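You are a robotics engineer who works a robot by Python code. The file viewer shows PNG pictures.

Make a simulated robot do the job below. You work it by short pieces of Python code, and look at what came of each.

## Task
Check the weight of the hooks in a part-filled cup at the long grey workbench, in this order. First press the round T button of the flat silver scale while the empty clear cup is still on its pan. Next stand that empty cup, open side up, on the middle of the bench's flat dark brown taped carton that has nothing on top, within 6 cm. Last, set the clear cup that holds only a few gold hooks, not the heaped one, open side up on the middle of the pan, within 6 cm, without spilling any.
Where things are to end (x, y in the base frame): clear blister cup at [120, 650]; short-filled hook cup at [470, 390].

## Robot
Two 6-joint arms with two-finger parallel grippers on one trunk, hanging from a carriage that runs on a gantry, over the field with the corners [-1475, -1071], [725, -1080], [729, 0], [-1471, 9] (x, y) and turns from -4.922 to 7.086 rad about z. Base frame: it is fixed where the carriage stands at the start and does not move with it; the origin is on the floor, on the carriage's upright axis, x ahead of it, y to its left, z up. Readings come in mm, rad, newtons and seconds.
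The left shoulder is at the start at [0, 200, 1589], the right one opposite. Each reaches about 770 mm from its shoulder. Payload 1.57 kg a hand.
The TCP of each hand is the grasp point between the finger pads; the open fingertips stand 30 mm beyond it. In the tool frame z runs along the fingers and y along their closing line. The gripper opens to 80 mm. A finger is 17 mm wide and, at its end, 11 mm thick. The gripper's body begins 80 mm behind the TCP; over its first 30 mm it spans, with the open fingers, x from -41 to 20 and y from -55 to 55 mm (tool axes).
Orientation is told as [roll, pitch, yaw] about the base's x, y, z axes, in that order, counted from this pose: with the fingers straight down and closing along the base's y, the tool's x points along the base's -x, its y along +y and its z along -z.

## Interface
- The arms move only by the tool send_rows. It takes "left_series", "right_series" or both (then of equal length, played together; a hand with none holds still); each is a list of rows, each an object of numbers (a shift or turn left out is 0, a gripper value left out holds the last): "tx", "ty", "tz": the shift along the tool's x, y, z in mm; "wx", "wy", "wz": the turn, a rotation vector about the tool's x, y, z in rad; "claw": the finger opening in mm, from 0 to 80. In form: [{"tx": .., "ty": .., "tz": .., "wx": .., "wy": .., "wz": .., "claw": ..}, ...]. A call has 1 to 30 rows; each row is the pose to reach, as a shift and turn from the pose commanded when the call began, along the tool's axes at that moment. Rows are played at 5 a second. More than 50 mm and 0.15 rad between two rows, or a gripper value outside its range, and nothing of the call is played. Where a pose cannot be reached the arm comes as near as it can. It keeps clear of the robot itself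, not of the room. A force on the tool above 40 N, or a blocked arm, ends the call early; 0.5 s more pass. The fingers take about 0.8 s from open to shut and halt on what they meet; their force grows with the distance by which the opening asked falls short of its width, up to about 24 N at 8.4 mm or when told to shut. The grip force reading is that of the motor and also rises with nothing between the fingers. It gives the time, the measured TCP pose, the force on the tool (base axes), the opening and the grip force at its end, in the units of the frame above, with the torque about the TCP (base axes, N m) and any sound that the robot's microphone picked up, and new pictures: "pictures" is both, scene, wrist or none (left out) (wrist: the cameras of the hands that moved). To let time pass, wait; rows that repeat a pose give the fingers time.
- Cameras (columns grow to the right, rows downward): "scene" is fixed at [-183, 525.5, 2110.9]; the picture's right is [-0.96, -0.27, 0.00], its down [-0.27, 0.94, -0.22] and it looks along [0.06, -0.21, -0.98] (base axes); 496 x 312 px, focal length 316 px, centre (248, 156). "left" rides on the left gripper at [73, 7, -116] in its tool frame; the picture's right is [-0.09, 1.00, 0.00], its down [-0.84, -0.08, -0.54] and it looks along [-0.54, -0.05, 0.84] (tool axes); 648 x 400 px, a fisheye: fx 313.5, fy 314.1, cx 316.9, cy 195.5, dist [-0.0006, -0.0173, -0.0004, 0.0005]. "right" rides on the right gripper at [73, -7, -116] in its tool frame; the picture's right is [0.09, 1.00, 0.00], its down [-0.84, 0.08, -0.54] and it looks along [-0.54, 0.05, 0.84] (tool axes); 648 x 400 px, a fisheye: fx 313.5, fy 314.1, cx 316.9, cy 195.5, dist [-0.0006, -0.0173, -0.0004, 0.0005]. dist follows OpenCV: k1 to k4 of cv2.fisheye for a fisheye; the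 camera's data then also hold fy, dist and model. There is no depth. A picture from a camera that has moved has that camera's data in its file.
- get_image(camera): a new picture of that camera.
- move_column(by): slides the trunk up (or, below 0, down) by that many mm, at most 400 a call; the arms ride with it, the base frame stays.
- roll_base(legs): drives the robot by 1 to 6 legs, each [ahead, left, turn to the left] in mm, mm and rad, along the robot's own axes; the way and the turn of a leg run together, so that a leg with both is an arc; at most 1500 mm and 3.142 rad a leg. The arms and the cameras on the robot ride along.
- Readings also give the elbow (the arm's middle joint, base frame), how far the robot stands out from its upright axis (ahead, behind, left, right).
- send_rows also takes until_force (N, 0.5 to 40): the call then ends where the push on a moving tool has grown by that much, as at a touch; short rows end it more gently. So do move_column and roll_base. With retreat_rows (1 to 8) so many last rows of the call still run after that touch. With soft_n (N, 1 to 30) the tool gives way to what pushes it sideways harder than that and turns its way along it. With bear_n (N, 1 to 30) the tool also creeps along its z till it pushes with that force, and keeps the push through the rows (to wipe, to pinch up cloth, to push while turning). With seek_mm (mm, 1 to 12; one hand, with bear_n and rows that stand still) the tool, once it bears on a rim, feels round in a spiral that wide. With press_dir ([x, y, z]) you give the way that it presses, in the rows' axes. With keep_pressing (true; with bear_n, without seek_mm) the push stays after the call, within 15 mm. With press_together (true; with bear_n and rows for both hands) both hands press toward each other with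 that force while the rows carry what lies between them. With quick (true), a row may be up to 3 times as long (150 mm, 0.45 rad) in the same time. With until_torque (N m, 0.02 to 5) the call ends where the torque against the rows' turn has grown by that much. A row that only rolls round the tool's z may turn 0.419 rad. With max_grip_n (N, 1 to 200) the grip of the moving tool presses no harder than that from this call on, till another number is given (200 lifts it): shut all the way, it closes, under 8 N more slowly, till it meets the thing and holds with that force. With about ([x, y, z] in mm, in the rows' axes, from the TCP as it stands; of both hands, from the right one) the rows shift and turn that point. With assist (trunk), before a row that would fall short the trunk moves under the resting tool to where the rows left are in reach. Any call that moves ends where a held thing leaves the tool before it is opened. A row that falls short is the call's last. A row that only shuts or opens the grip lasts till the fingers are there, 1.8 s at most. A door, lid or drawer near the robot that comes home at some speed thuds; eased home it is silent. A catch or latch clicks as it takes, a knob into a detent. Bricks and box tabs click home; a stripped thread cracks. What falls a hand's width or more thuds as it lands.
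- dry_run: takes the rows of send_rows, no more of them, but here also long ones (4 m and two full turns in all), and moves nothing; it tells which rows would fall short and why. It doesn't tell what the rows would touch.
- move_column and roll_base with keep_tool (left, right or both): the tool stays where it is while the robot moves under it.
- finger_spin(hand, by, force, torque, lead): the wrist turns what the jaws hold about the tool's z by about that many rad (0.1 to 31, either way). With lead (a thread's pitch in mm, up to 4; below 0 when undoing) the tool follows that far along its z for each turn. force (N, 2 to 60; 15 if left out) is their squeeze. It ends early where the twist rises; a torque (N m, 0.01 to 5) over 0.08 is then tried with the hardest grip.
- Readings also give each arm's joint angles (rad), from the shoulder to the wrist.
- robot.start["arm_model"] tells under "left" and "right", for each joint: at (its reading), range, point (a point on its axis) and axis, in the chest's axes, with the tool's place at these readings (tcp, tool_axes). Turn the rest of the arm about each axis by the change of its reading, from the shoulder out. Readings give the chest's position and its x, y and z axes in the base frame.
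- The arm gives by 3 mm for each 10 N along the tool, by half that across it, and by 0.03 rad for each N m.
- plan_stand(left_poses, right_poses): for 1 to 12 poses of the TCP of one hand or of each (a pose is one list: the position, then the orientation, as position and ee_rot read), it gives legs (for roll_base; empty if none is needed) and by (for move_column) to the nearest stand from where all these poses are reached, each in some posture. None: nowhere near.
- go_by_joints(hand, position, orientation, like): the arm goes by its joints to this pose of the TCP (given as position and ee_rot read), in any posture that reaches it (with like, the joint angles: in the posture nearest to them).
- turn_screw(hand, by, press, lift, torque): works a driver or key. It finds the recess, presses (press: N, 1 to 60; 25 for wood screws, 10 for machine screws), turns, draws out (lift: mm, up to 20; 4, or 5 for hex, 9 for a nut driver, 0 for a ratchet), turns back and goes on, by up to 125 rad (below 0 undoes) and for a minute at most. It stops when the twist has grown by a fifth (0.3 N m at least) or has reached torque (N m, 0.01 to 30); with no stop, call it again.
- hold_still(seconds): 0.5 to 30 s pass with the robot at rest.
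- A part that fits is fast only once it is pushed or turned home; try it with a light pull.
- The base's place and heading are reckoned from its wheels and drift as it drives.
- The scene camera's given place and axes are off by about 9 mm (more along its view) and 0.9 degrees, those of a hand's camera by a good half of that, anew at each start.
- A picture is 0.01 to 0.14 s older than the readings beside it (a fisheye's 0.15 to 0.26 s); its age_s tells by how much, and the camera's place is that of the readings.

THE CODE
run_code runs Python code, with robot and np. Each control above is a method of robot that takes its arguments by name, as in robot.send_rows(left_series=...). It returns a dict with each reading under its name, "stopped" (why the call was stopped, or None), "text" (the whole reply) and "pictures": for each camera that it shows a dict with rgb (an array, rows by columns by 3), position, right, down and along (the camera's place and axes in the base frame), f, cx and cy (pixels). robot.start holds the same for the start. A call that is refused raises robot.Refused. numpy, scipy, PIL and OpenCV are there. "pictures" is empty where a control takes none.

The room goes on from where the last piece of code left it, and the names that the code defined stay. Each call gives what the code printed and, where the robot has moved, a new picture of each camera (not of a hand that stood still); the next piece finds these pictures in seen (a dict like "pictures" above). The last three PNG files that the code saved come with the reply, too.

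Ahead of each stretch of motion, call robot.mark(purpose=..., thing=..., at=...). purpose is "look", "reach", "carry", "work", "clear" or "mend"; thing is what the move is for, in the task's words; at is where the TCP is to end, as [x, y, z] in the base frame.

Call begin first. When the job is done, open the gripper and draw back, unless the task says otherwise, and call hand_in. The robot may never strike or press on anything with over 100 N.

Request:
begin()

```text
The code runs in /workdir/runs/start0.
clock: 0.0
left_position: [320.4, 199.7, 995.7]
left_ee_rot: [0.0, -0.499, -0.001]
left_wrist_force: [-0.1, 0.2, 0.3]
left_moment: [0.02, 0.04, -0.03]
left_gripper_width: 80.2
left_gripper_force: 0.1
left_joint angles: [0.0, -0.133, 0.0, 1.456, 0.0, -0.824, 0.0]
left_elbow: [-3.7, 201.3, 1284.7]
right_position: [336.1, 16.6, 997.2]
right_ee_rot: [-0.001, 0.002, 0.0]
right_wrist_force: [-0.5, -0.3, 0.3]
right_moment: [0.02, 0.04, -0.04]
right_gripper_width: 79.9
right_gripper_force: 0.1
right_joint angles: [-0.572, 0.724, 0.0, 0.236, 0.0, -0.96, 0.572]
right_elbow: [189.4, -78.9, 1384.7]
trunk travel left (down, up): [-589.0, 47.0]
robot x, y, heading: [-1.5, -2.0, -0.002]
stands out: [386.0, 94.0, 263.0, 287.0]
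chest position: [-0.7, 0.3, 1589.2]
chest axes: [[1.0, 0.0, 0.0], [0.0, 1.0, 0.0], [0.0, 0.0, 1.0]]
at 0 s; pictures: scene, right, left
```

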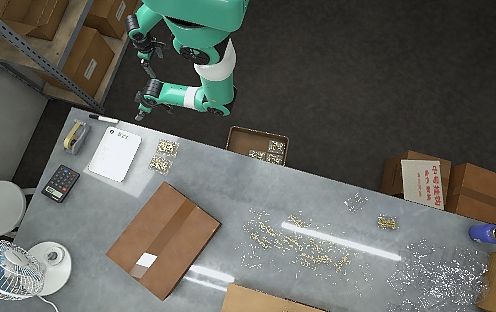

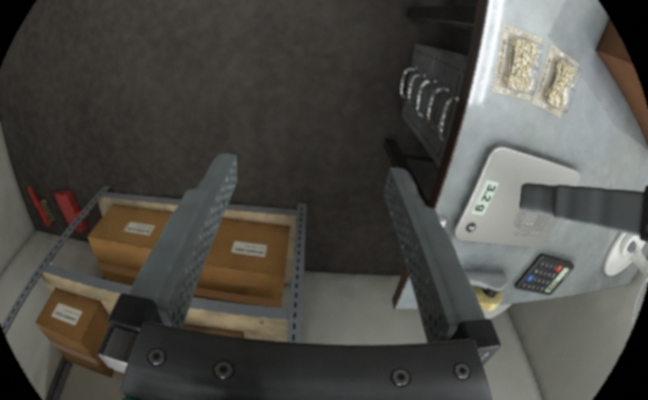

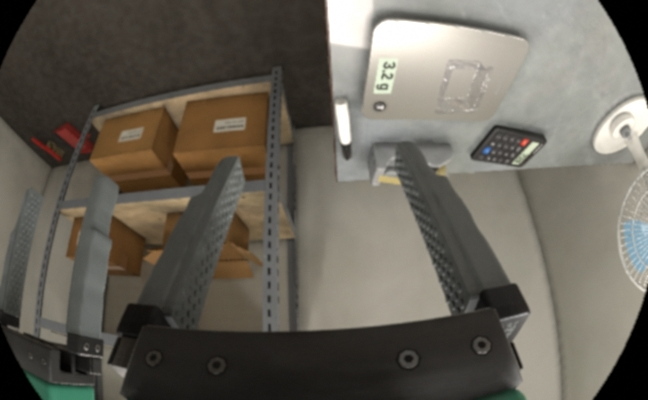

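```python
from PIL import Image
import cv2, json
S=robot.start
print(S.keys())
for k,v in S['pictures'].items():
    print(k,{a:(b if a!='rgb' else b.shape) for a,b in v.items()})
print(S['arm_model'])
def up(rgb,name,box=None,s=3):
    im=Image.fromarray(np.asarray(rgb).astype(np.uint8))
    if box: im=im.crop(box)
    im=im.resize((int(im.width*s),int(im.height*s)),Image.BICUBIC); im.save(name)
up(S['pictures']['scene']['rgb'],'a.png',None,3.5)
up(S['pictures']['left']['rgb'],'b.png',(320,0,648,220),4.5)
up(S['pictures']['right']['rgb'],'c.png',(380,0,648,320),4)
```

```text
dict_keys(['stopped', 'text', 'clock', 'left_position', 'left_ee_rot', 'left_wrist_force', 'left_moment', 'left_gripper_width', 'left_gripper_force', 'left_joint angles', 'left_elbow', 'right_position', 'right_ee_rot', 'right_wrist_force', 'right_moment', 'right_gripper_width', 'right_gripper_force', 'right_joint angles', 'right_elbow', 'trunk travel left (down, up)', 'robot x, y, heading', 'stands out', 'chest position', 'chest axes', 'pictures', 'arm_model'])
scene {'position': array([-183. ,  525.5, 2110.9]), 'right': array([-0.9621, -0.2727,  0.    ]), 'down': array([-0.266 ,  0.9386, -0.2197]), 'along': array([ 0.0599, -0.2114, -0.9756]), 'f': 316.1, 'cx': 248.0, 'cy': 156.0, 'age_s': 0.08, 'rgb': (312, 496, 3)}
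right {'position': array([ 262.7,    9.5, 1113.3]), 'right': array([-9.350e-02,  9.957e-01,  5.000e-04]), 'down': array([0.8361, 0.0782, 0.5431]), 'along': array([ 0.5406,  0.0512, -0.8397]), 'f': 313.5, 'cx': 316.9, 'cy': 195.5, 'fy': 314.1, 'dist': array([-0.0006, -0.0173, -0.0004,  0.0005]), 'model': 'fisheye', 'age_s': 0.189, 'rgb': (400, 648, 3)}
left {'position': array([ 200.9,  205.2, 1063.8]), 'right': array([0.0803, 0.9957, 0.0453]), 'down': array([ 0.4745, -0.0782,  0.8768]), 'along': array([ 0.8766, -0.0489, -0.4787]), 'f': 313.5, 'cx': 316.9, 'cy': 195.5, 'fy': 314.1, 'dist': array([-0.0006, -0.0173, -0.0004,  0.0005]), 'model': 'fisheye', 'age_s': 0.229, 'rgb': (400, 648, 3)}
{'left': {'at': [0.0, -0.13195, 0.0, 1.45473, 0.0, -0.82292, -0.00017], 'range': [[-1.8675, 1.8675], [-1.15192, 2.16421], [0.0, 0.0], [0.03491, 2.56563], [-2.86234, 2.86234], [-0.95993, 2.00713], [-3.00197, 3.00197]], 'point': [[0.0, 199.6, 95.2], [0.0, 199.6, 0.0], [-11.9, 199.6, -90.1], [-6.7, 199.6, -304.6], [58.0, 199.6, -355.5], [213.0, 199.6, -394.7], [246.6, 199.6, -456.2]], 'axis': [[0.0, 0.0, 1.0], [0.0001, -1.0, 0.0], [0.0, 0.0, 0.0], [0.0001, -1.0, 0.0], [-0.9694, 0.0, 0.2454], [0.0001, -1.0, 0.0], [-0.4794, 0.0, 0.8776]], 'slides': [False, False, False, False, False, False, False], 'tcp': [320.9, 199.6, -592.2], 'tool_axes': [[-0.8776, 0.0001, -0.4794], [0.0, 1.0, 0.0], [0.4794, 0.0, -0.8776]]}, 'right': {'at': [-0.57229, 0.72396, 0.0, 0.23614, -0.00017, -0.95993, 0.57229], 'range': [[-1.8675, 1.8675], [-1.15192, 2.16421], [0.0, 0.0], [0.03491, 2.56563], [-2.86234, 2.86234], [-0.95993, 2.00713], [-3.00197, 3.00197]], 'point': [[0.0, -199.6, 95.2], [0.0, -199.6, 0.0], [50.6, -167.0, -68.1], [189.7, -77.4, -204.8], [225.4, -54.4, -275.3], [335.5, 16.6, -367.0], [335.5, 16.6, -437.0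]], 'axis': [[0.0, 0.0, -1.0], [0.5415, -0.8407, 0.0], [0.0, 0.0, 0.0], [0.5415, -0.8407, 0.0], [0.6888, 0.4437, -0.5734], [0.5416, -0.8407, 0.0001], [0.0002, 0.0, -1.0]], 'slides': [False, False, False, False, False, False, False], 'tcp': [335.6, 16.6, -592.0], 'tool_axes': [[-1.0, 0.0, -0.0002], [0.0, 1.0, 0.0], [0.0002, 0.0, -1.0]]}}
at 0 s; pictures: a.png, b.png, c.png
```

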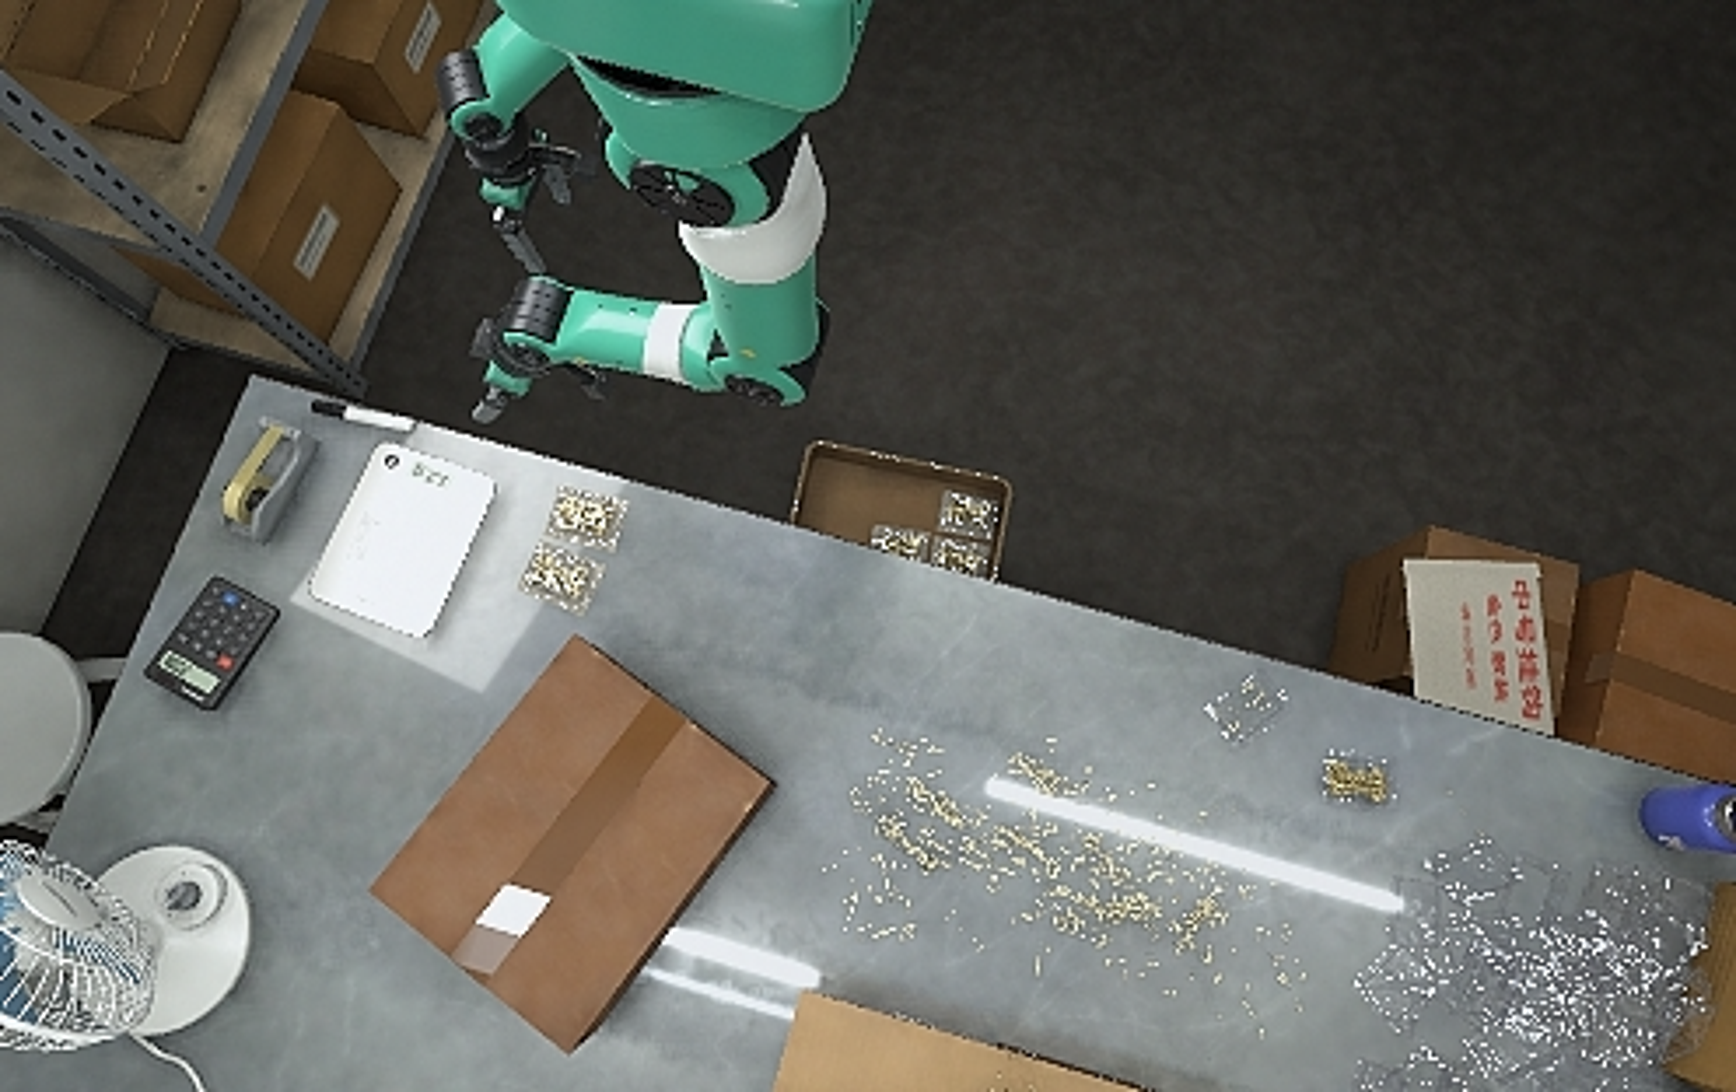

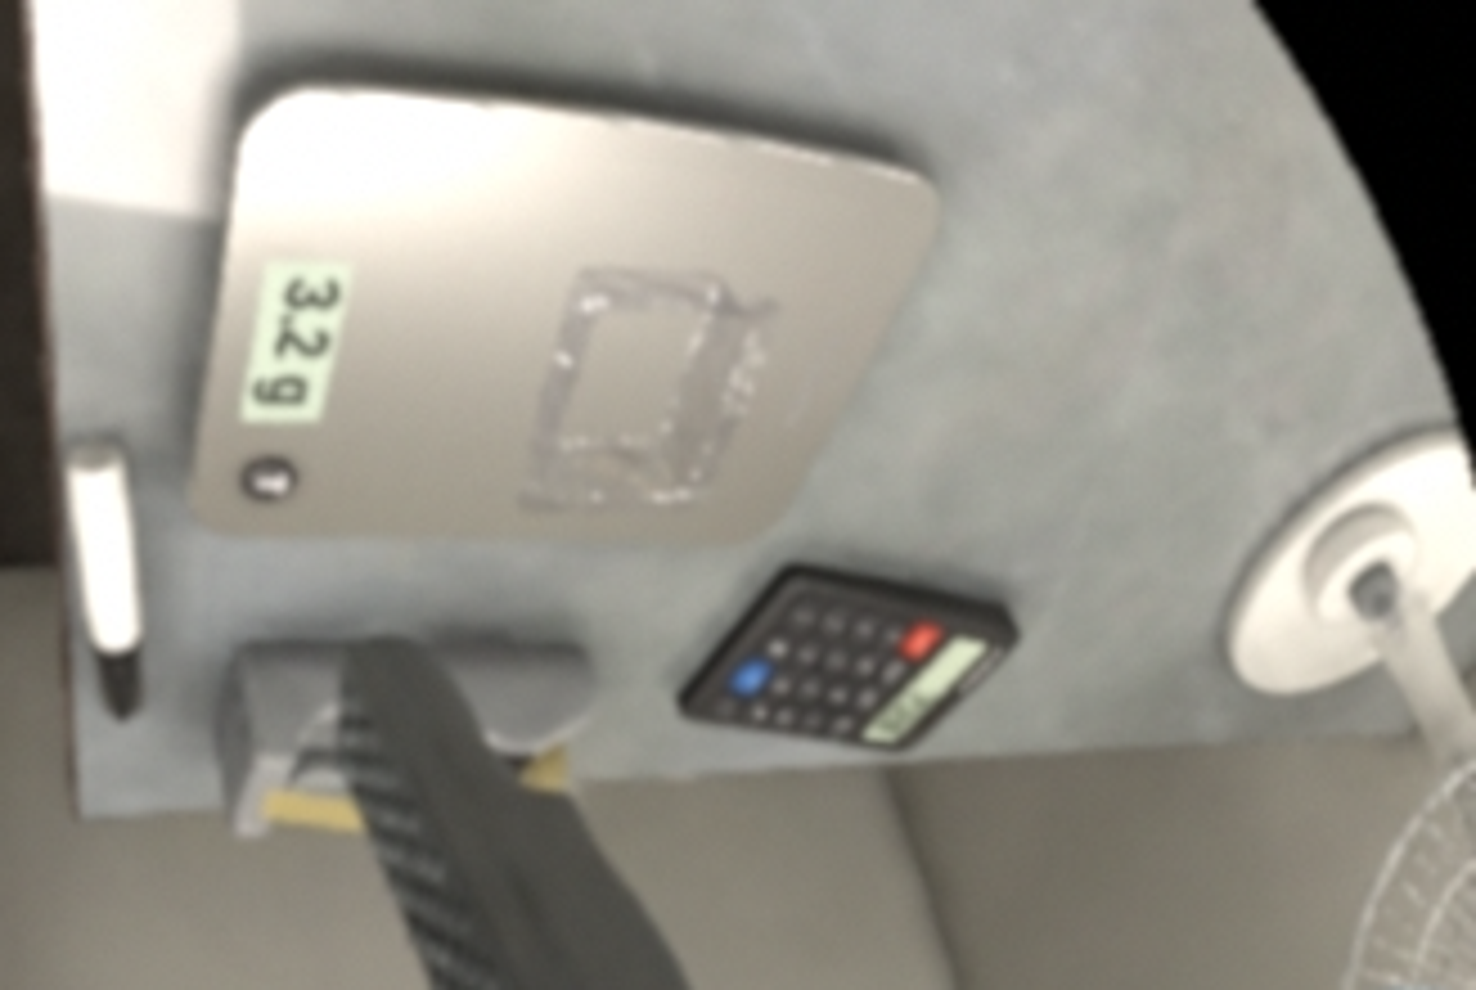

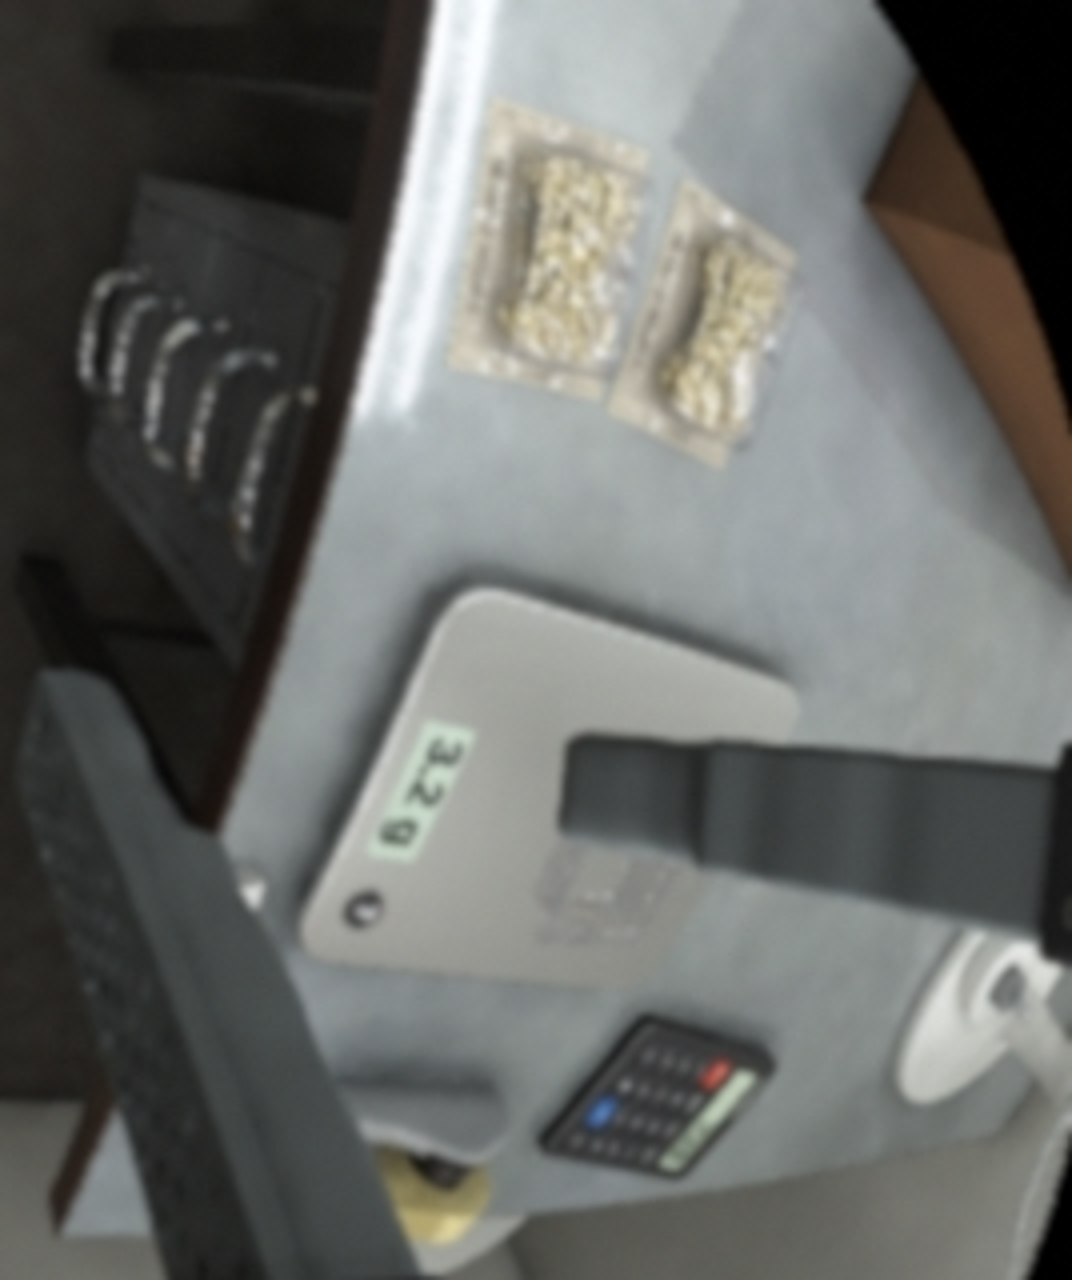

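```python
from scipy.spatial.transform import Rotation as Rot
def ray(c,u,v):
    if c.get('model')=='fisheye':
        x=(u-c['cx'])/c['f']; y=(v-c['cy'])/c['fy']; td=np.hypot(x,y); k=c['dist']; t=td
        for _ in range(20):
            g=t*(1+k[0]*t**2+k[1]*t**4+k[2]*t**6+k[3]*t**8)-td
            dg=1+3*k[0]*t**2+5*k[1]*t**4+7*k[2]*t**6+9*k[3]*t**8
            t-=g/dg
        s=np.sin(t)/max(td,1e-9); d=np.array([x*s,y*s,np.cos(t)])
    else:
        d=np.array([(u-c['cx'])/c['f'],(v-c['cy'])/c['f'],1.])
    w=d[0]*np.array(c['right'])+d[1]*np.array(c['down'])+d[2]*np.array(c['along'])
    return np.array(c['position'],float),w/np.linalg.norm(w)
def proj(c,P):
    q=np.array(P,float)-c['position']; d=np.array([q@c['right'],q@c['down'],q@c['along']])
    if c.get('model')=='fisheye':
        r=np.hypot(d[0],d[1]); t=np.arctan2(r,d[2]); k=c['dist']
        td=t*(1+k[0]*t**2+k[1]*t**4+k[2]*t**6+k[3]*t**8)
        return np.array([c['cx']+c['f']*td*d[0]/r,c['cy']+c['fy']*td*d[1]/r])
    return np.array([c['cx']+c['f']*d[0]/d[2],c['cy']+c['f']*d[1]/d[2]])
def onz(c,u,v,z):
    o,d=ray(c,u,v); return o+d*(z-o[2])/d[2]
def tri(*obs):
    A=np.zeros((3,3));b=np.zeros(3);rs=[]
    for c,u,v in obs:
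        o,d=ray(c,u,v); M=np.eye(3)-np.outer(d,d); A+=M;b+=M@o; rs.append((o,M))
    P=np.linalg.solve(A,b); return P.round(1),[round(float(np.linalg.norm(M@(P-o))),1) for o,M in rs]
P0=S['pictures']; sc,L0,R0=P0['scene'],P0['left'],P0['right']
fs=lambda x,y:(sc,x/3.5-.5,y/3.5-.5)
fl=lambda x,y:(L0,320+x/4.5-.5,y/4.5-.5)
fr=lambda x,y:(R0,380+x/4-.5,y/4-.5)
print('button',tri(fl(270,480),fr(364,909)),tri(fl(270,480),fs(392,461)),tri(fl(270,480),fr(364,909),fs(392,461)))
print('red',tri(fl(921,638),fr(714,1074)),tri(fl(921,638),fr(714,1074),fs(225,662)))
print('blue',tri(fl(750,677),fr(601,1112)),tri(fl(750,677),fr(601,1112),fs(231,599)))
print('corner',tri(fl(82,817),fr(64,1232)),tri(fl(82,817),fr(64,1232),fs(251,376)))
print('disp',tri(fl(266,262),fr(426,721)),tri(fl(352,266),fr(474,731)),tri(fl(241,421),fr(369,851)),tri(fl(322,424),fr(412,860)))
print('carton corner',tri(fr(866,200),fs(578,634)))
up(sc['rgb'],'a.png',(320,170,420,250),12)
up(sc['rgb'],'b.png',(50,100,190,210),10)
```

```text
button (array([532.6, 285.8, 746.4]), [3.1, 3.1]) (array([525.1, 285.6, 747.1]), [2.5, 2.5]) (array([528.3, 285.5, 747.6]), [1.6, 5.5, 5.1])
red (array([653.4, 611.5, 731.9]), [3.0, 3.0]) (array([630.5, 586.4, 748.8]), [3.7, 7.0, 3.6])
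blue (array([673.6, 521.3, 736.3]), [3.1, 3.1]) (array([658.2, 509.8, 745.4]), [1.6, 6.7, 5.2])
corner (array([768.2, 220. , 726.6]), [3.0, 3.0]) (array([760.7, 220.7, 729. ]), [2.1, 5.8, 5.9])
disp (array([444.1, 278.9, 746.1]), [3.4, 3.4]) (array([446.5, 304.1, 745.3]), [3.1, 3.1]) (array([501.9, 273.9, 749.9]), [2.9, 2.9]) (array([508.9, 300.8, 744.8]), [2.3, 2.3])
carton corner (array([206.1, 430.9, 753.9]), [11.6, 11.6])
at 0 s; pictures: a.png, b.png
```

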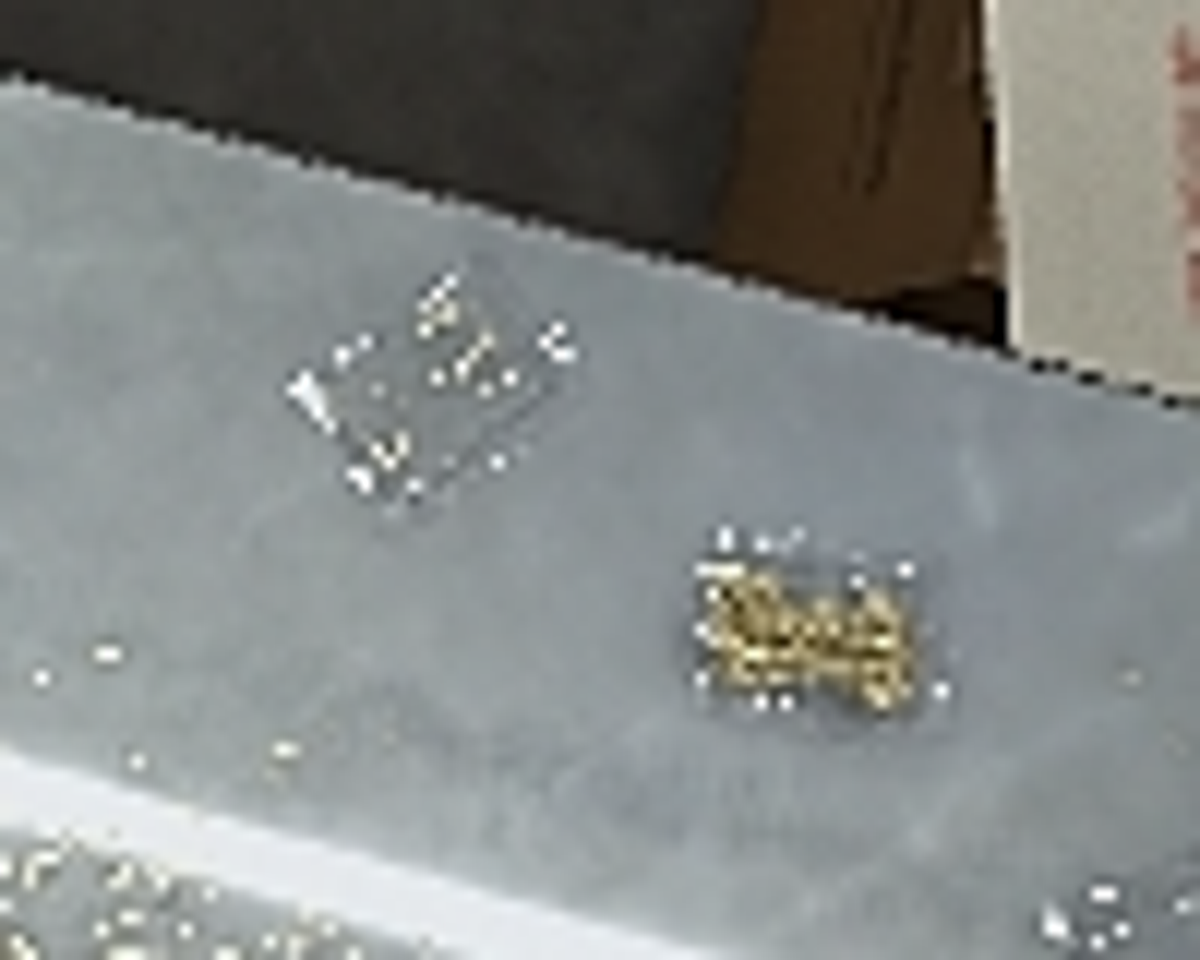

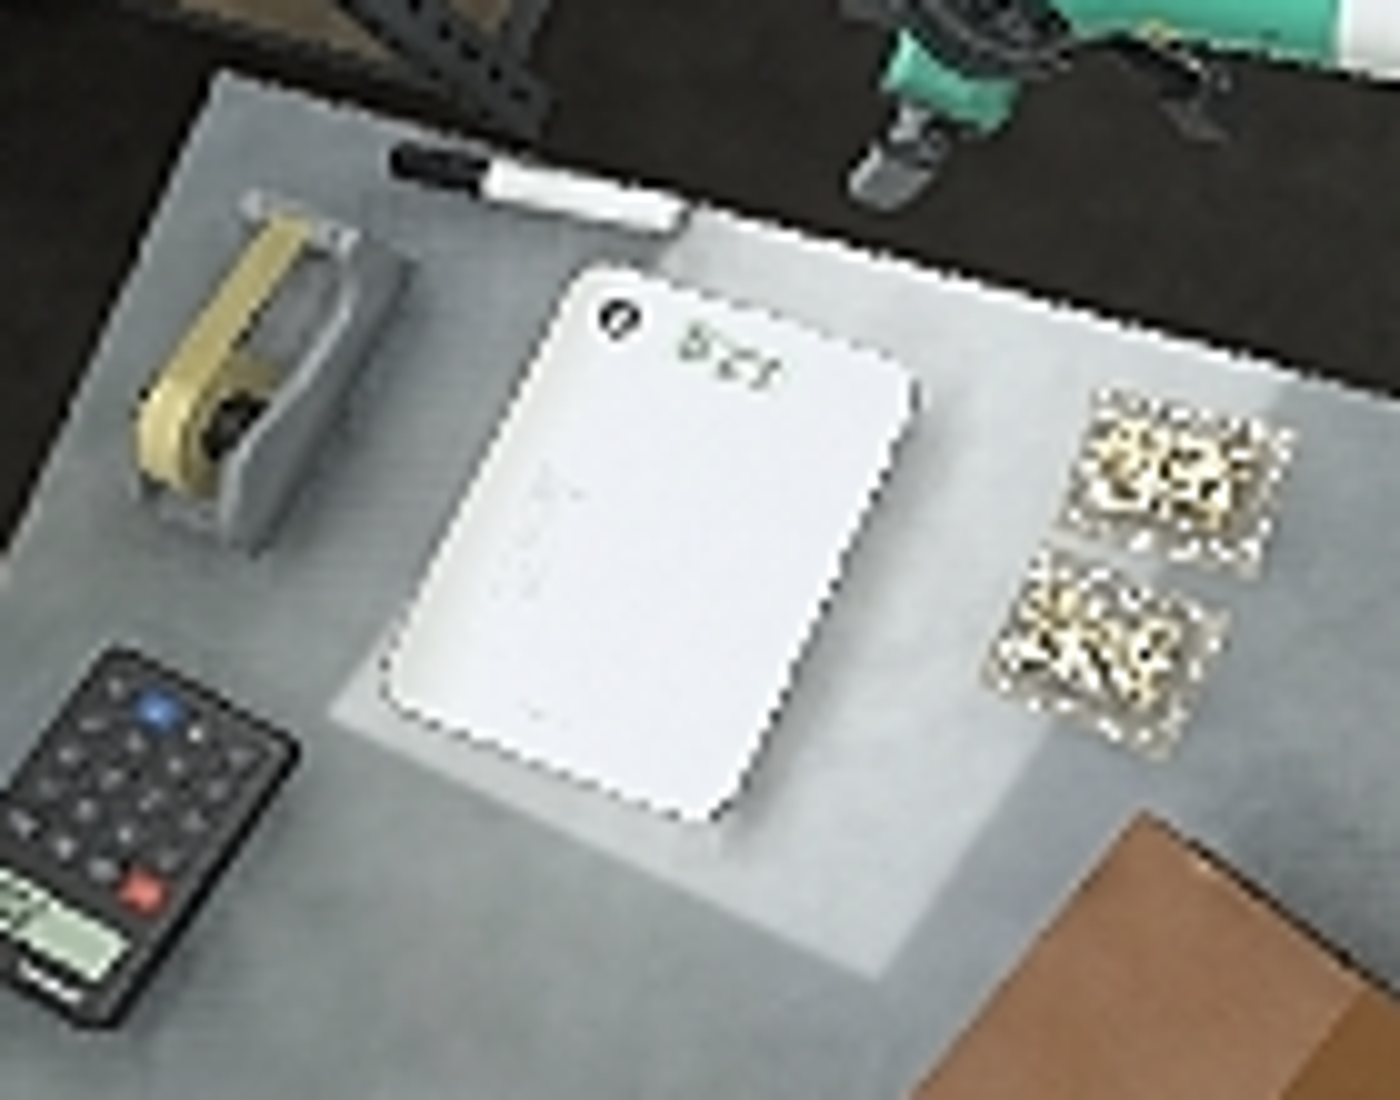

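```python
np.set_printoptions(precision=1,suppress=True)
for n,p in dict(a=(578,634),b=(776,783),c=(571,1054),d=(371,888)).items():
    print('carton',n,[onz(*fs(*p),z) for z in (760,790)])
for n,p in dict(a=(460,265),b=(575,355),c=(395,515),d=(285,385),heap=(815,635)).items():
    print('cup',n,onz(sc,320+p[0]/12-.5,170+p[1]/12-.5,750))
for n,p in dict(a=(582,268),b=(778,303),c=(700,505),d=(522,505)).items():
    print('empty',n,[onz(*fl(*p),z) for z in (747,765,775)])
for n,p in dict(a=(260,100),b=(935,175),c=(775,540),d=(190,530)).items():
    print('pan',n,onz(*fl(*p),746))
for n,p in dict(a=(251,376),b=(800,525),c=(1736,780)).items():
    print('edge',n,onz(*fs(*p),728))
for n,p in dict(fan=(165,940),fanhead=(60,950),tape=(265,480),bottle=(1700,820)).items():
    print(n,onz(*fs(*p),750),onz(*fs(*p),1050))
up(L0['rgb'],'a.png',(420,40,510,130),12)
```

```text
carton a [array([215.5, 435.3, 760. ]), array([206.7, 437.3, 790. ])]
carton b [array([-70.9, 540.4, 760. ]), array([-73.3, 540.1, 790. ])]
carton c [array([ 65.5, 891.7, 760. ]), array([ 60. , 883.6, 790. ])]
carton d [array([350.3, 784.8, 760. ]), array([338.5, 779. , 790. ])]
cup a [-597.   252.7  750. ]
cup b [-642.9  273.1  750. ]
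cup c [-592.5  345.9  750. ]
cup d [-545.6  311.7  750. ]
cup heap [-742.8  346.4  750. ]
empty a [array([441.6, 372. , 747. ]), array([427.9, 362.5, 765. ]), array([420.3, 357.3, 775. ])]
empty b [array([451.2, 443.2, 747. ]), array([437. , 429.6, 765. ]), array([429.1, 422.1, 775. ])]
empty c [array([545.5, 444.4, 747. ]), array([525.9, 430.8, 765. ]), array([515. , 423.3, 775. ])]
empty d [array([544.5, 374.2, 747. ]), array([524.9, 364.6, 765. ]), array([514.1, 359.3, 775. ])]
pan a [386.6 273.2 746. ]
pan b [395.6 484.3 746. ]
pan c [565.8 485.  746. ]
pan d [550.7 258.8 746. ]
edge a [756. 225. 728.]
edge b [ -3.5 221.4 728. ]
edge c [-1197.1   217.1   728. ]
fan [564.2 906.7 750. ] [ 399.5  822.7 1050. ]
fanhead [677.5 950.3 750. ] [ 487.8  856.6 1050. ]
tape [668.6 356.  750. ] [ 480.9  393.4 1050. ]
bottle [-1144.6   280.9   750. ] [-932.6  334.8 1050. ]
at 0 s; pictures: a.png
```

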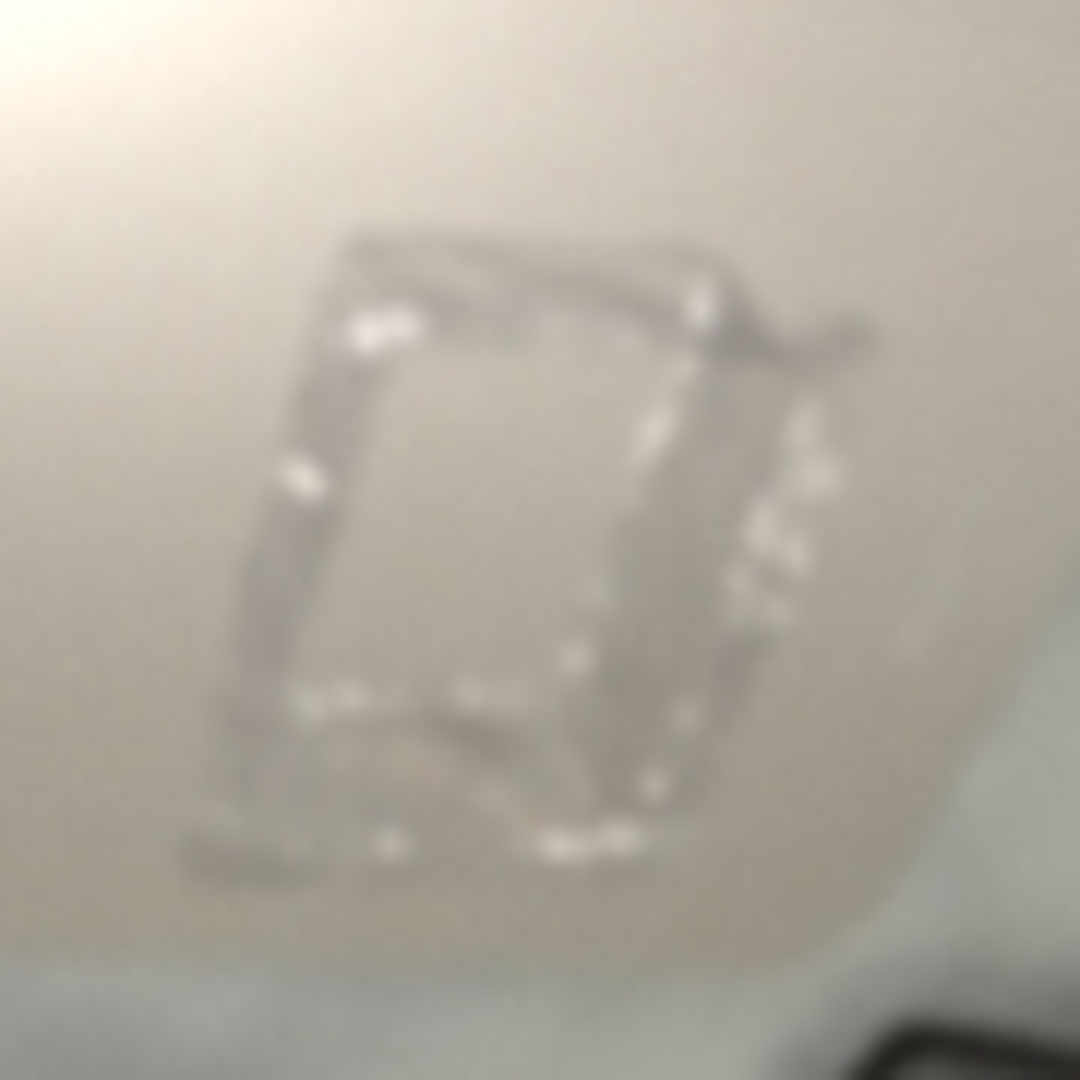

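```python
from scipy.optimize import least_squares
np.set_printoptions(precision=2,suppress=True)
AM=S['arm_model']['left']
R00=np.diag([-1.,1,-1])
def Rrpy(r): return Rot.from_euler('xyz',r).as_matrix()@R00
def rpyR(R): return Rot.from_matrix(R@R00.T).as_euler('xyz')
print(Rrpy(S['left_ee_rot']), np.array(AM['tool_axes']).T)
def fk(q):
    R=np.eye(3);t=np.zeros(3)
    for i in range(7):
        a=np.array(AM['axis'][i]); 
        if np.linalg.norm(a)<.5: continue
        p=np.array(AM['point'][i]); Ri=Rot.from_rotvec(a/np.linalg.norm(a)*(q[i]-AM['at'][i])).as_matrix()
        t=t+R@(p-Ri@p); R=R@Ri
    return R@np.array(AM['tcp'])+t, R@np.array(AM['tool_axes']).T
idx=[0,1,3,4,5,6]; lo=np.array(AM['range'])[idx,0]; hi=np.array(AM['range'])[idx,1]
def ik(p,R,chest,q0=None):
    q0=np.array(AM['at'] if q0 is None else q0)
    def f(x):
        q=np.zeros(7);q[idx]=x;P,RR=fk(q)
        return np.r_[P+chest-p,200*Rot.from_matrix(RR@R.T).as_rotvec()]
    r=least_squares(f,np.clip(q0[idx],lo+1e-3,hi-1e-3),bounds=(lo,hi))
    q=np.zeros(7);q[idx]=r.x
    return q,round(float(np.linalg.norm(r.fun)),1)
for tilt in (0.3,0.45):
  for bx,cz in ((100,1340),(150,1340),(150,1380),(150,1300),(200,1340)):
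    print('tilt',tilt,'stand',bx,cz)
    for n,p,yaw in (('btn',(525,286,776),0),('btnhi',(500,286,860),0),('cup',(465,397,778),0),('cuphi',(465,397,870),0),('carton',(125,645,800),1.5),('cartonhi',(125,645,860),1.5)):
        print('   ',n,*ik(np.array(p),Rrpy([0,-tilt,yaw]),np.array([bx,0,cz])))
# shelf
print('shelf post',tri((L0,275,72),(R0,302,206)),tri((L0,270,320),(R0,296,335)))
print(onz(*fs(358,392),0))
```

```text
[[-0.88  0.    0.48]
 [ 0.    1.   -0.  ]
 [-0.48  0.   -0.88]] [[-0.88  0.    0.48]
 [ 0.    1.    0.  ]
 [-0.48  0.   -0.88]]
tilt 0.3 stand 100 1340
    btn [ 0.24  0.42  0.    0.86  0.09 -0.96 -0.27] 14.7
    btnhi [ 0.24  0.06  0.    1.5   0.08 -0.96 -0.25] 74.5
    cup [ 0.58  0.37  0.    0.9   0.2  -0.96 -0.66] 27.1
    cuphi [ 0.56  0.08  0.    1.49  0.17 -0.96 -0.58] 84.6
    carton [ 1.52  0.45  0.    0.87  0.01 -0.96 -0.02] 27.0
    cartonhi [ 1.52  0.25  0.    1.27  0.01 -0.96 -0.02] 67.7
tilt 0.3 stand 150 1340
    btn [ 0.27  0.15  0.    1.21  0.09 -0.96 -0.3 ] 29.6
    btnhi [ 0.28 -0.14  0.    1.72  0.08 -0.96 -0.29] 76.7
    cup [ 0.65  0.12  0.    1.22  0.21 -0.96 -0.73] 39.8
    cuphi [ 0.63 -0.1   0.    1.69  0.18 -0.96 -0.65] 88.8
    carton [ 1.65  0.46  0.    0.85  0.05 -0.96 -0.17] 27.2
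    cartonhi [ 1.64  0.25  0.    1.27  0.05 -0.96 -0.16] 68.1
tilt 0.3 stand 150 1380
    btn [ 0.27  0.25  0.    1.    0.1  -0.96 -0.32] 1.7
    btnhi [ 0.28 -0.06  0.    1.55  0.09 -0.96 -0.3 ] 57.1
    cup [ 0.67  0.24  0.    0.99  0.22 -0.96 -0.77] 12.2
    cuphi [ 0.64 -0.02  0.    1.51  0.19 -0.96 -0.68] 69.2
    carton [ 1.65  0.49  0.    0.73  0.06 -0.92 -0.18] 0.0
    cartonhi [ 1.65  0.39  0.    0.98  0.05 -0.96 -0.17] 42.2
tilt 0.3 stand 150 1300
    btn [ 0.26  0.05  0.    1.42  0.09 -0.96 -0.28] 53.3
    btnhi [ 0.27 -0.2   0.    1.88  0.08 -0.96 -0.27] 94.9
    cup [ 0.64  0.01  0.    1.45  0.19 -0.96 -0.69] 62.9
    cuphi [ 0.62 -0.17  0.    1.85  0.17 -0.96 -0.62] 107.1
    carton [ 1.65  0.32  0.    1.14  0.05 -0.96 -0.16] 55.8
    cartonhi [ 1.64  0.16  0.    1.48  0.05 -0.96 -0.15] 90.2
tilt 0.3 stand 200 1340
    btn [ 0.31 -0.05  0.    1.44  0.1  -0.96 -0.34] 34.8
    btnhi [ 0.32 -0.31  0.    1.89  0.09 -0.96 -0.33] 74.9
    cup [ 0.75 -0.05  0.    1.42  0.22 -0.96 -0.82] 46.2
    cuphi [ 0.72 -0.26  0.    1.84  0.19 -0.96 -0.73] 90.5
    carton [ 1.78  0.53  0.    0.74  0.1  -0.96 -0.32] 24.5
    cartonhi [ 1.77  0.3   0.    1.2   0.09 -0.96 -0.29] 67.8
tilt 0.45 stand 100 1340
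    btn [ 0.26  0.27  0.    1.1   0.14 -0.94 -0.32] 0.0
    btnhi [ 0.26  0.02  0.    1.59  0.13 -0.96 -0.29] 49.6
    cup [ 0.63  0.24  0.    1.11  0.31 -0.96 -0.75] 11.6
    cuphi [ 0.6   0.05  0.    1.55  0.27 -0.96 -0.64] 63.2
    carton [ 1.52  0.28  0.    1.16  0.01 -0.96 -0.02] 8.3
    cartonhi [ 1.52  0.17  0.    1.42  0.01 -0.96 -0.02] 43.5
tilt 0.45 stand 150 1340
    btn [ 0.3   0.08  0.    1.33  0.15 -0.96 -0.36] 7.3
    btnhi [ 0.3  -0.16  0.    1.78  0.14 -0.96 -0.33] 51.4
    cup [ 0.72  0.06  0.    1.31  0.34 -0.96 -0.84] 22.3
    cuphi [ 0.68 -0.12  0.    1.73  0.29 -0.96 -0.72] 68.3
    carton [ 1.66  0.28  0.    1.15  0.08 -0.96 -0.19] 9.0
    cartonhi [ 1.66  0.17  0.    1.41  0.08 -0.96 -0.17] 44.2
tilt 0.45 stand 150 1380
    btn [ 0.3   0.15  0.    1.1   0.18 -0.82 -0.4 ] 0.0
    btnhi [ 0.31 -0.09  0.    1.62  0.15 -0.96 -0.35] 32.5
    cup [ 0.74  0.16  0.    1.09  0.37 -0.94 -0.91] 0.0
    cuphi [ 0.69 -0.05  0.    1.56  0.31 -0.96 -0.76] 49.6
    carton [ 1.66  0.35  0.    0.9   0.1  -0.81 -0.21] 0.0
    cartonhi [ 1.66  0.25  0.    1.24  0.08 -0.96 -0.19] 21.4
tilt 0.45 stand 150 1300
    btn [ 0.29  0.    0.    1.51  0.14 -0.96 -0.33] 29.2
    btnhi [ 0.3  -0.22  0.    1.92  0.13 -0.96 -0.31] 69.3
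    cup [ 0.7  -0.02  0.    1.51  0.32 -0.96 -0.78] 43.6
    cuphi [ 0.66 -0.18  0.    1.88  0.27 -0.96 -0.68] 85.9
    carton [ 1.66  0.21  0.    1.33  0.08 -0.96 -0.18] 33.1
    cartonhi [ 1.65  0.11  0.    1.57  0.07 -0.96 -0.16] 64.8
tilt 0.45 stand 200 1340
    btn [ 0.36 -0.09  0.    1.52  0.18 -0.96 -0.42] 11.3
    btnhi [ 0.36 -0.32  0.    1.93  0.16 -0.96 -0.38] 50.0
    cup [ 0.83 -0.08  0.    1.46  0.37 -0.96 -0.95] 30.1
    cuphi [ 0.77 -0.26  0.    1.86  0.31 -0.96 -0.81] 72.0
    carton [ 1.8   0.32  0.    1.1   0.16 -0.96 -0.36] 8.9
    cartonhi [ 1.79  0.21  0.    1.37  0.14 -0.96 -0.32] 45.0
shelf post (array([1006.8,   16.7,   40.6]), [3.6, 3.6]) (array([510.4,  72.6, 999.9]), [67.5, 67.5])
[1028.95   39.72    0.  ]
at 0 s; pictures: none, as the robot has not moved
```

```python
print('bottom corner',onz(*fr(866,200),728),onz(*fr(866,200),735))
print('bottom edge',onz(*fr(917,72),728),onz(*fr(1070,588),728))
b=onz(*fr(866,200),728)
for z in (760,790,820,850,880): print(z,(proj(R0,[b[0],b[1],z])-[379.5,-.5])*4, onz(*fs(578,634),z), np.mean([onz(*fs(*p),z) for p in ((578,634),(776,783),(571,1054),(371,888))],0))
print(np.mean([onz(*fs(*p),746) for p in ((378,440),(499,479),(425,644),(303,596))],0))
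up(R0['rgb'],'a.png',(560,0,648,170),7)
up(sc['rgb'],'b.png',(95,170,245,310),8)
```

```text
bottom corner [191.37 453.43 728.  ] [192.66 445.37 735.  ]
bottom edge [120.66 477.17 728.  ] [311.9  757.27 728.  ]
760 [917.14 218.55] [215.54 435.26 760.  ] [140.13 663.04 760.  ]
790 [967.52 238.5 ] [206.69 437.26 790.  ] [132.95 659.98 790.  ]
820 [1020.19  261.17] [197.84 439.27 820.  ] [125.78 656.93 820.  ]
850 [1074.93  286.89] [188.99 441.27 850.  ] [118.6  653.87 850.  ]
880 [1131.42  316.01] [180.14 443.27 880.  ] [111.42 650.82 880.  ]
[474.8  379.74 746.  ]
at 0 s; pictures: a.png, b.png
```

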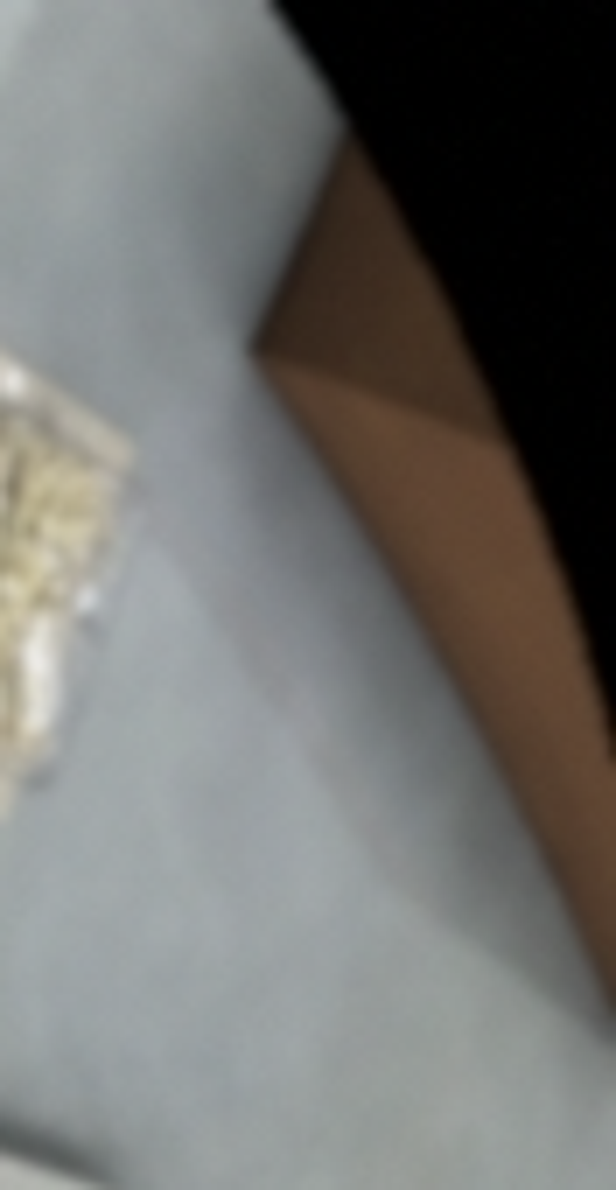

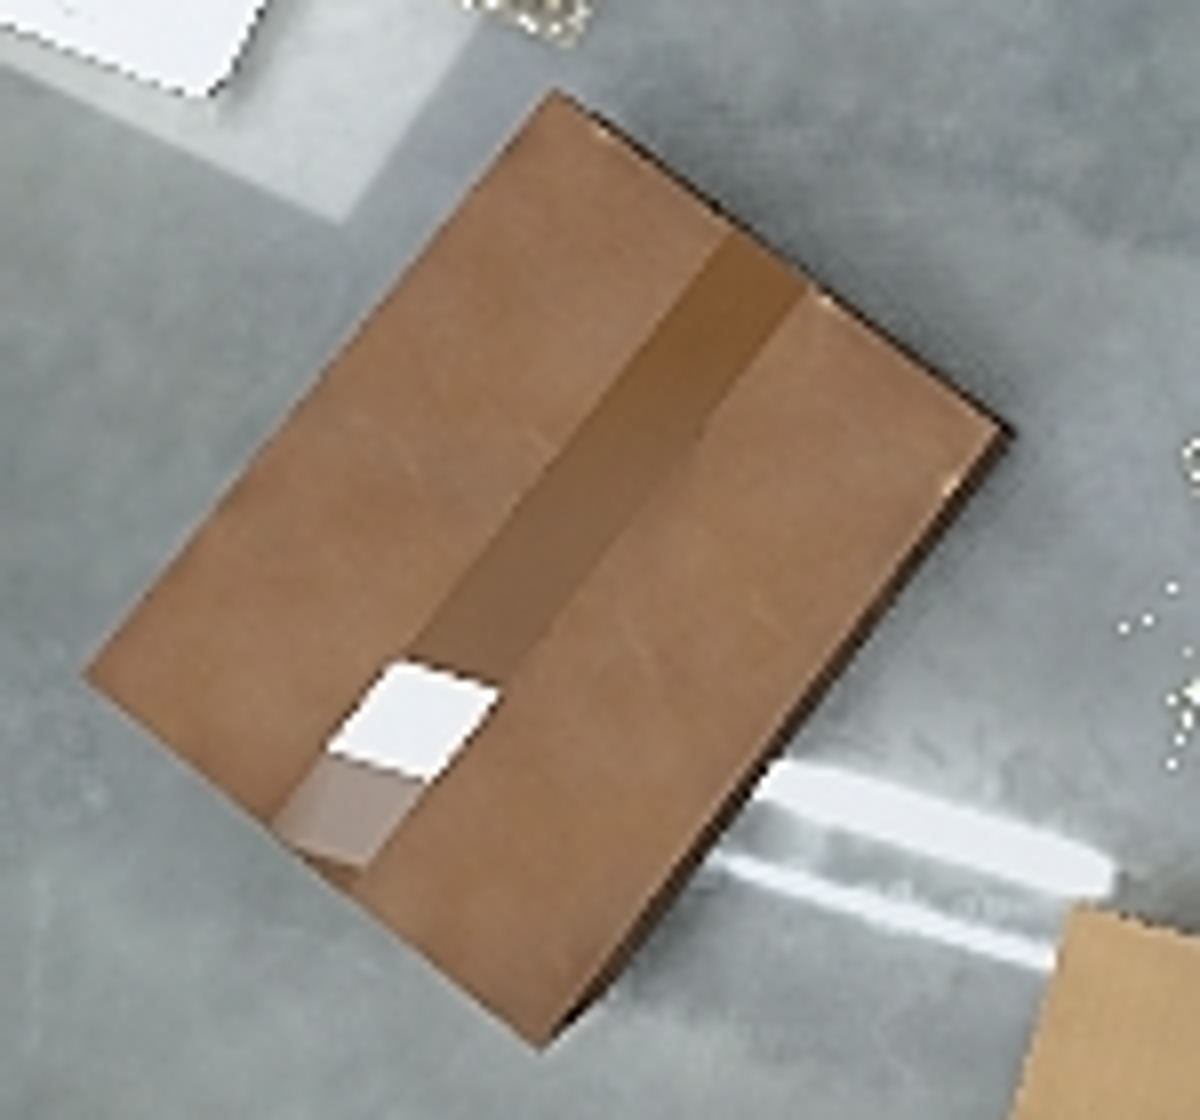

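```python
def zr(x,y,tilt,yaw,bx):
    ok=[];q=None
    for d in range(720,480,-8):
        q,e=ik(np.array([x,y,1400-d]),Rrpy([0,-tilt,yaw]),np.array([bx,0,1400]),None)
        if e<0.5: ok.append(d)
    return (min(ok),max(ok)) if ok else None
for tilt in (0.4,0.5):
  for bx in (130,180,230):
    print(tilt,bx,'btn',zr(523,286,tilt,0,bx),'cup',zr(468,397,tilt,0,bx),'carton',zr(120,645,tilt,np.arctan2(450,120-bx),bx))
```

```text
0.4 130 btn (584, 640) cup (600, 640) carton (568, 608)
0.4 180 btn (600, 672) cup (616, 664) carton (560, 608)
0.4 230 btn (608, 696) cup (632, 688) carton (560, 600)
0.5 130 btn (560, 648) cup (584, 640) carton (544, 616)
0.5 180 btn (568, 672) cup (600, 664) carton (544, 616)
0.5 230 btn (576, 696) cup (624, 680) carton (536, 608)
at 0 s; pictures: none, as the robot has not moved
```

```python
robot.mark(purpose="reach",thing="round T button of the scale",at=[523,286,778])
r=robot.roll_base(legs=[[150,0,0]]); print(r['text'])
L1=robot.get_image(camera='left')
print(L1.keys())
L1=L1['pictures']['left']
r=robot.move_column(by=-170); print(r['text'])
L2=robot.get_image(camera='left')['pictures']['left']
up(L1['rgb'],'a.png',(320,0,648,220),4.5)
up(L2['rgb'],'b.png',(320,0,648,220),4.5)
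```

```text
clock: 1.5
left_position: [466.8, 200.1, 996.3]
left_ee_rot: [0.0, -0.498, 0.007]
left_wrist_force: [0.3, 0.9, 0.4]
left_moment: [-0.01, 0.0, 0.0]
left_gripper_width: 80.2
left_gripper_force: 0.2
left_joint angles: [0.0, -0.133, 0.0, 1.456, 0.0, -0.824, 0.0]
left_elbow: [137.4, 198.9, 1282.4]
right_position: [482.8, 17.4, 997.7]
right_ee_rot: [0.001, -0.001, 0.006]
right_wrist_force: [0.8, -0.8, -1.0]
right_moment: [-0.01, 0.0, 0.01]
right_gripper_width: 79.9
right_gripper_force: 0.2
right_joint angles: [-0.572, 0.724, 0.0, 0.236, 0.0, -0.96, 0.572]
right_elbow: [338.5, -76.3, 1383.1]
trunk travel left (down, up): [-589.0, 47.0]
robot x, y, heading: [147.0, -1.0, 0.008]
stands out: [386.0, 94.0, 263.0, 287.0]
chest position: [146.4, 0.5, 1588.5]
chest axes: [[1.0, 0.0065, 0.0], [-0.0065, 1.0, 0.0], [0.0, 0.0, 1.0]]
dict_keys(['stopped', 'text', 'taken', 'pictures'])
clock: 4.0
left_position: [466.4, 200.7, 826.7]
left_ee_rot: [0.0, -0.498, 0.007]
left_wrist_force: [0.4, 0.0, 0.3]
left_moment: [-0.02, -0.01, -0.04]
left_gripper_width: 80.2
left_gripper_force: 0.1
left_joint angles: [-0.002, -0.131, 0.0, 1.447, 0.0, -0.817, 0.002]
left_elbow: [141.6, 197.9, 1117.7]
right_position: [483.0, 18.9, 827.6]
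right_ee_rot: [0.001, -0.005, 0.006]
right_wrist_force: [0.2, -0.3, -0.8]
right_moment: [0.04, 0.02, -0.01]
right_gripper_width: 79.9
right_gripper_force: 0.1
right_joint angles: [-0.574, 0.717, 0.0, 0.244, 0.0, -0.958, 0.574]
right_elbow: [337.3, -77.8, 1213.9]
trunk travel left (down, up): [-419.0, 217.0]
robot x, y, heading: [147.2, -0.8, 0.008]
stands out: [385.0, 94.0, 263.0, 287.0]
chest position: [147.7, -1.2, 1421.3]
chest axes: [[1.0, 0.0064, 0.0], [-0.0064, 1.0, 0.0], [0.0, 0.0, 1.0]]
at 4 s; pictures: scene, right, left, a.png, b.png
```

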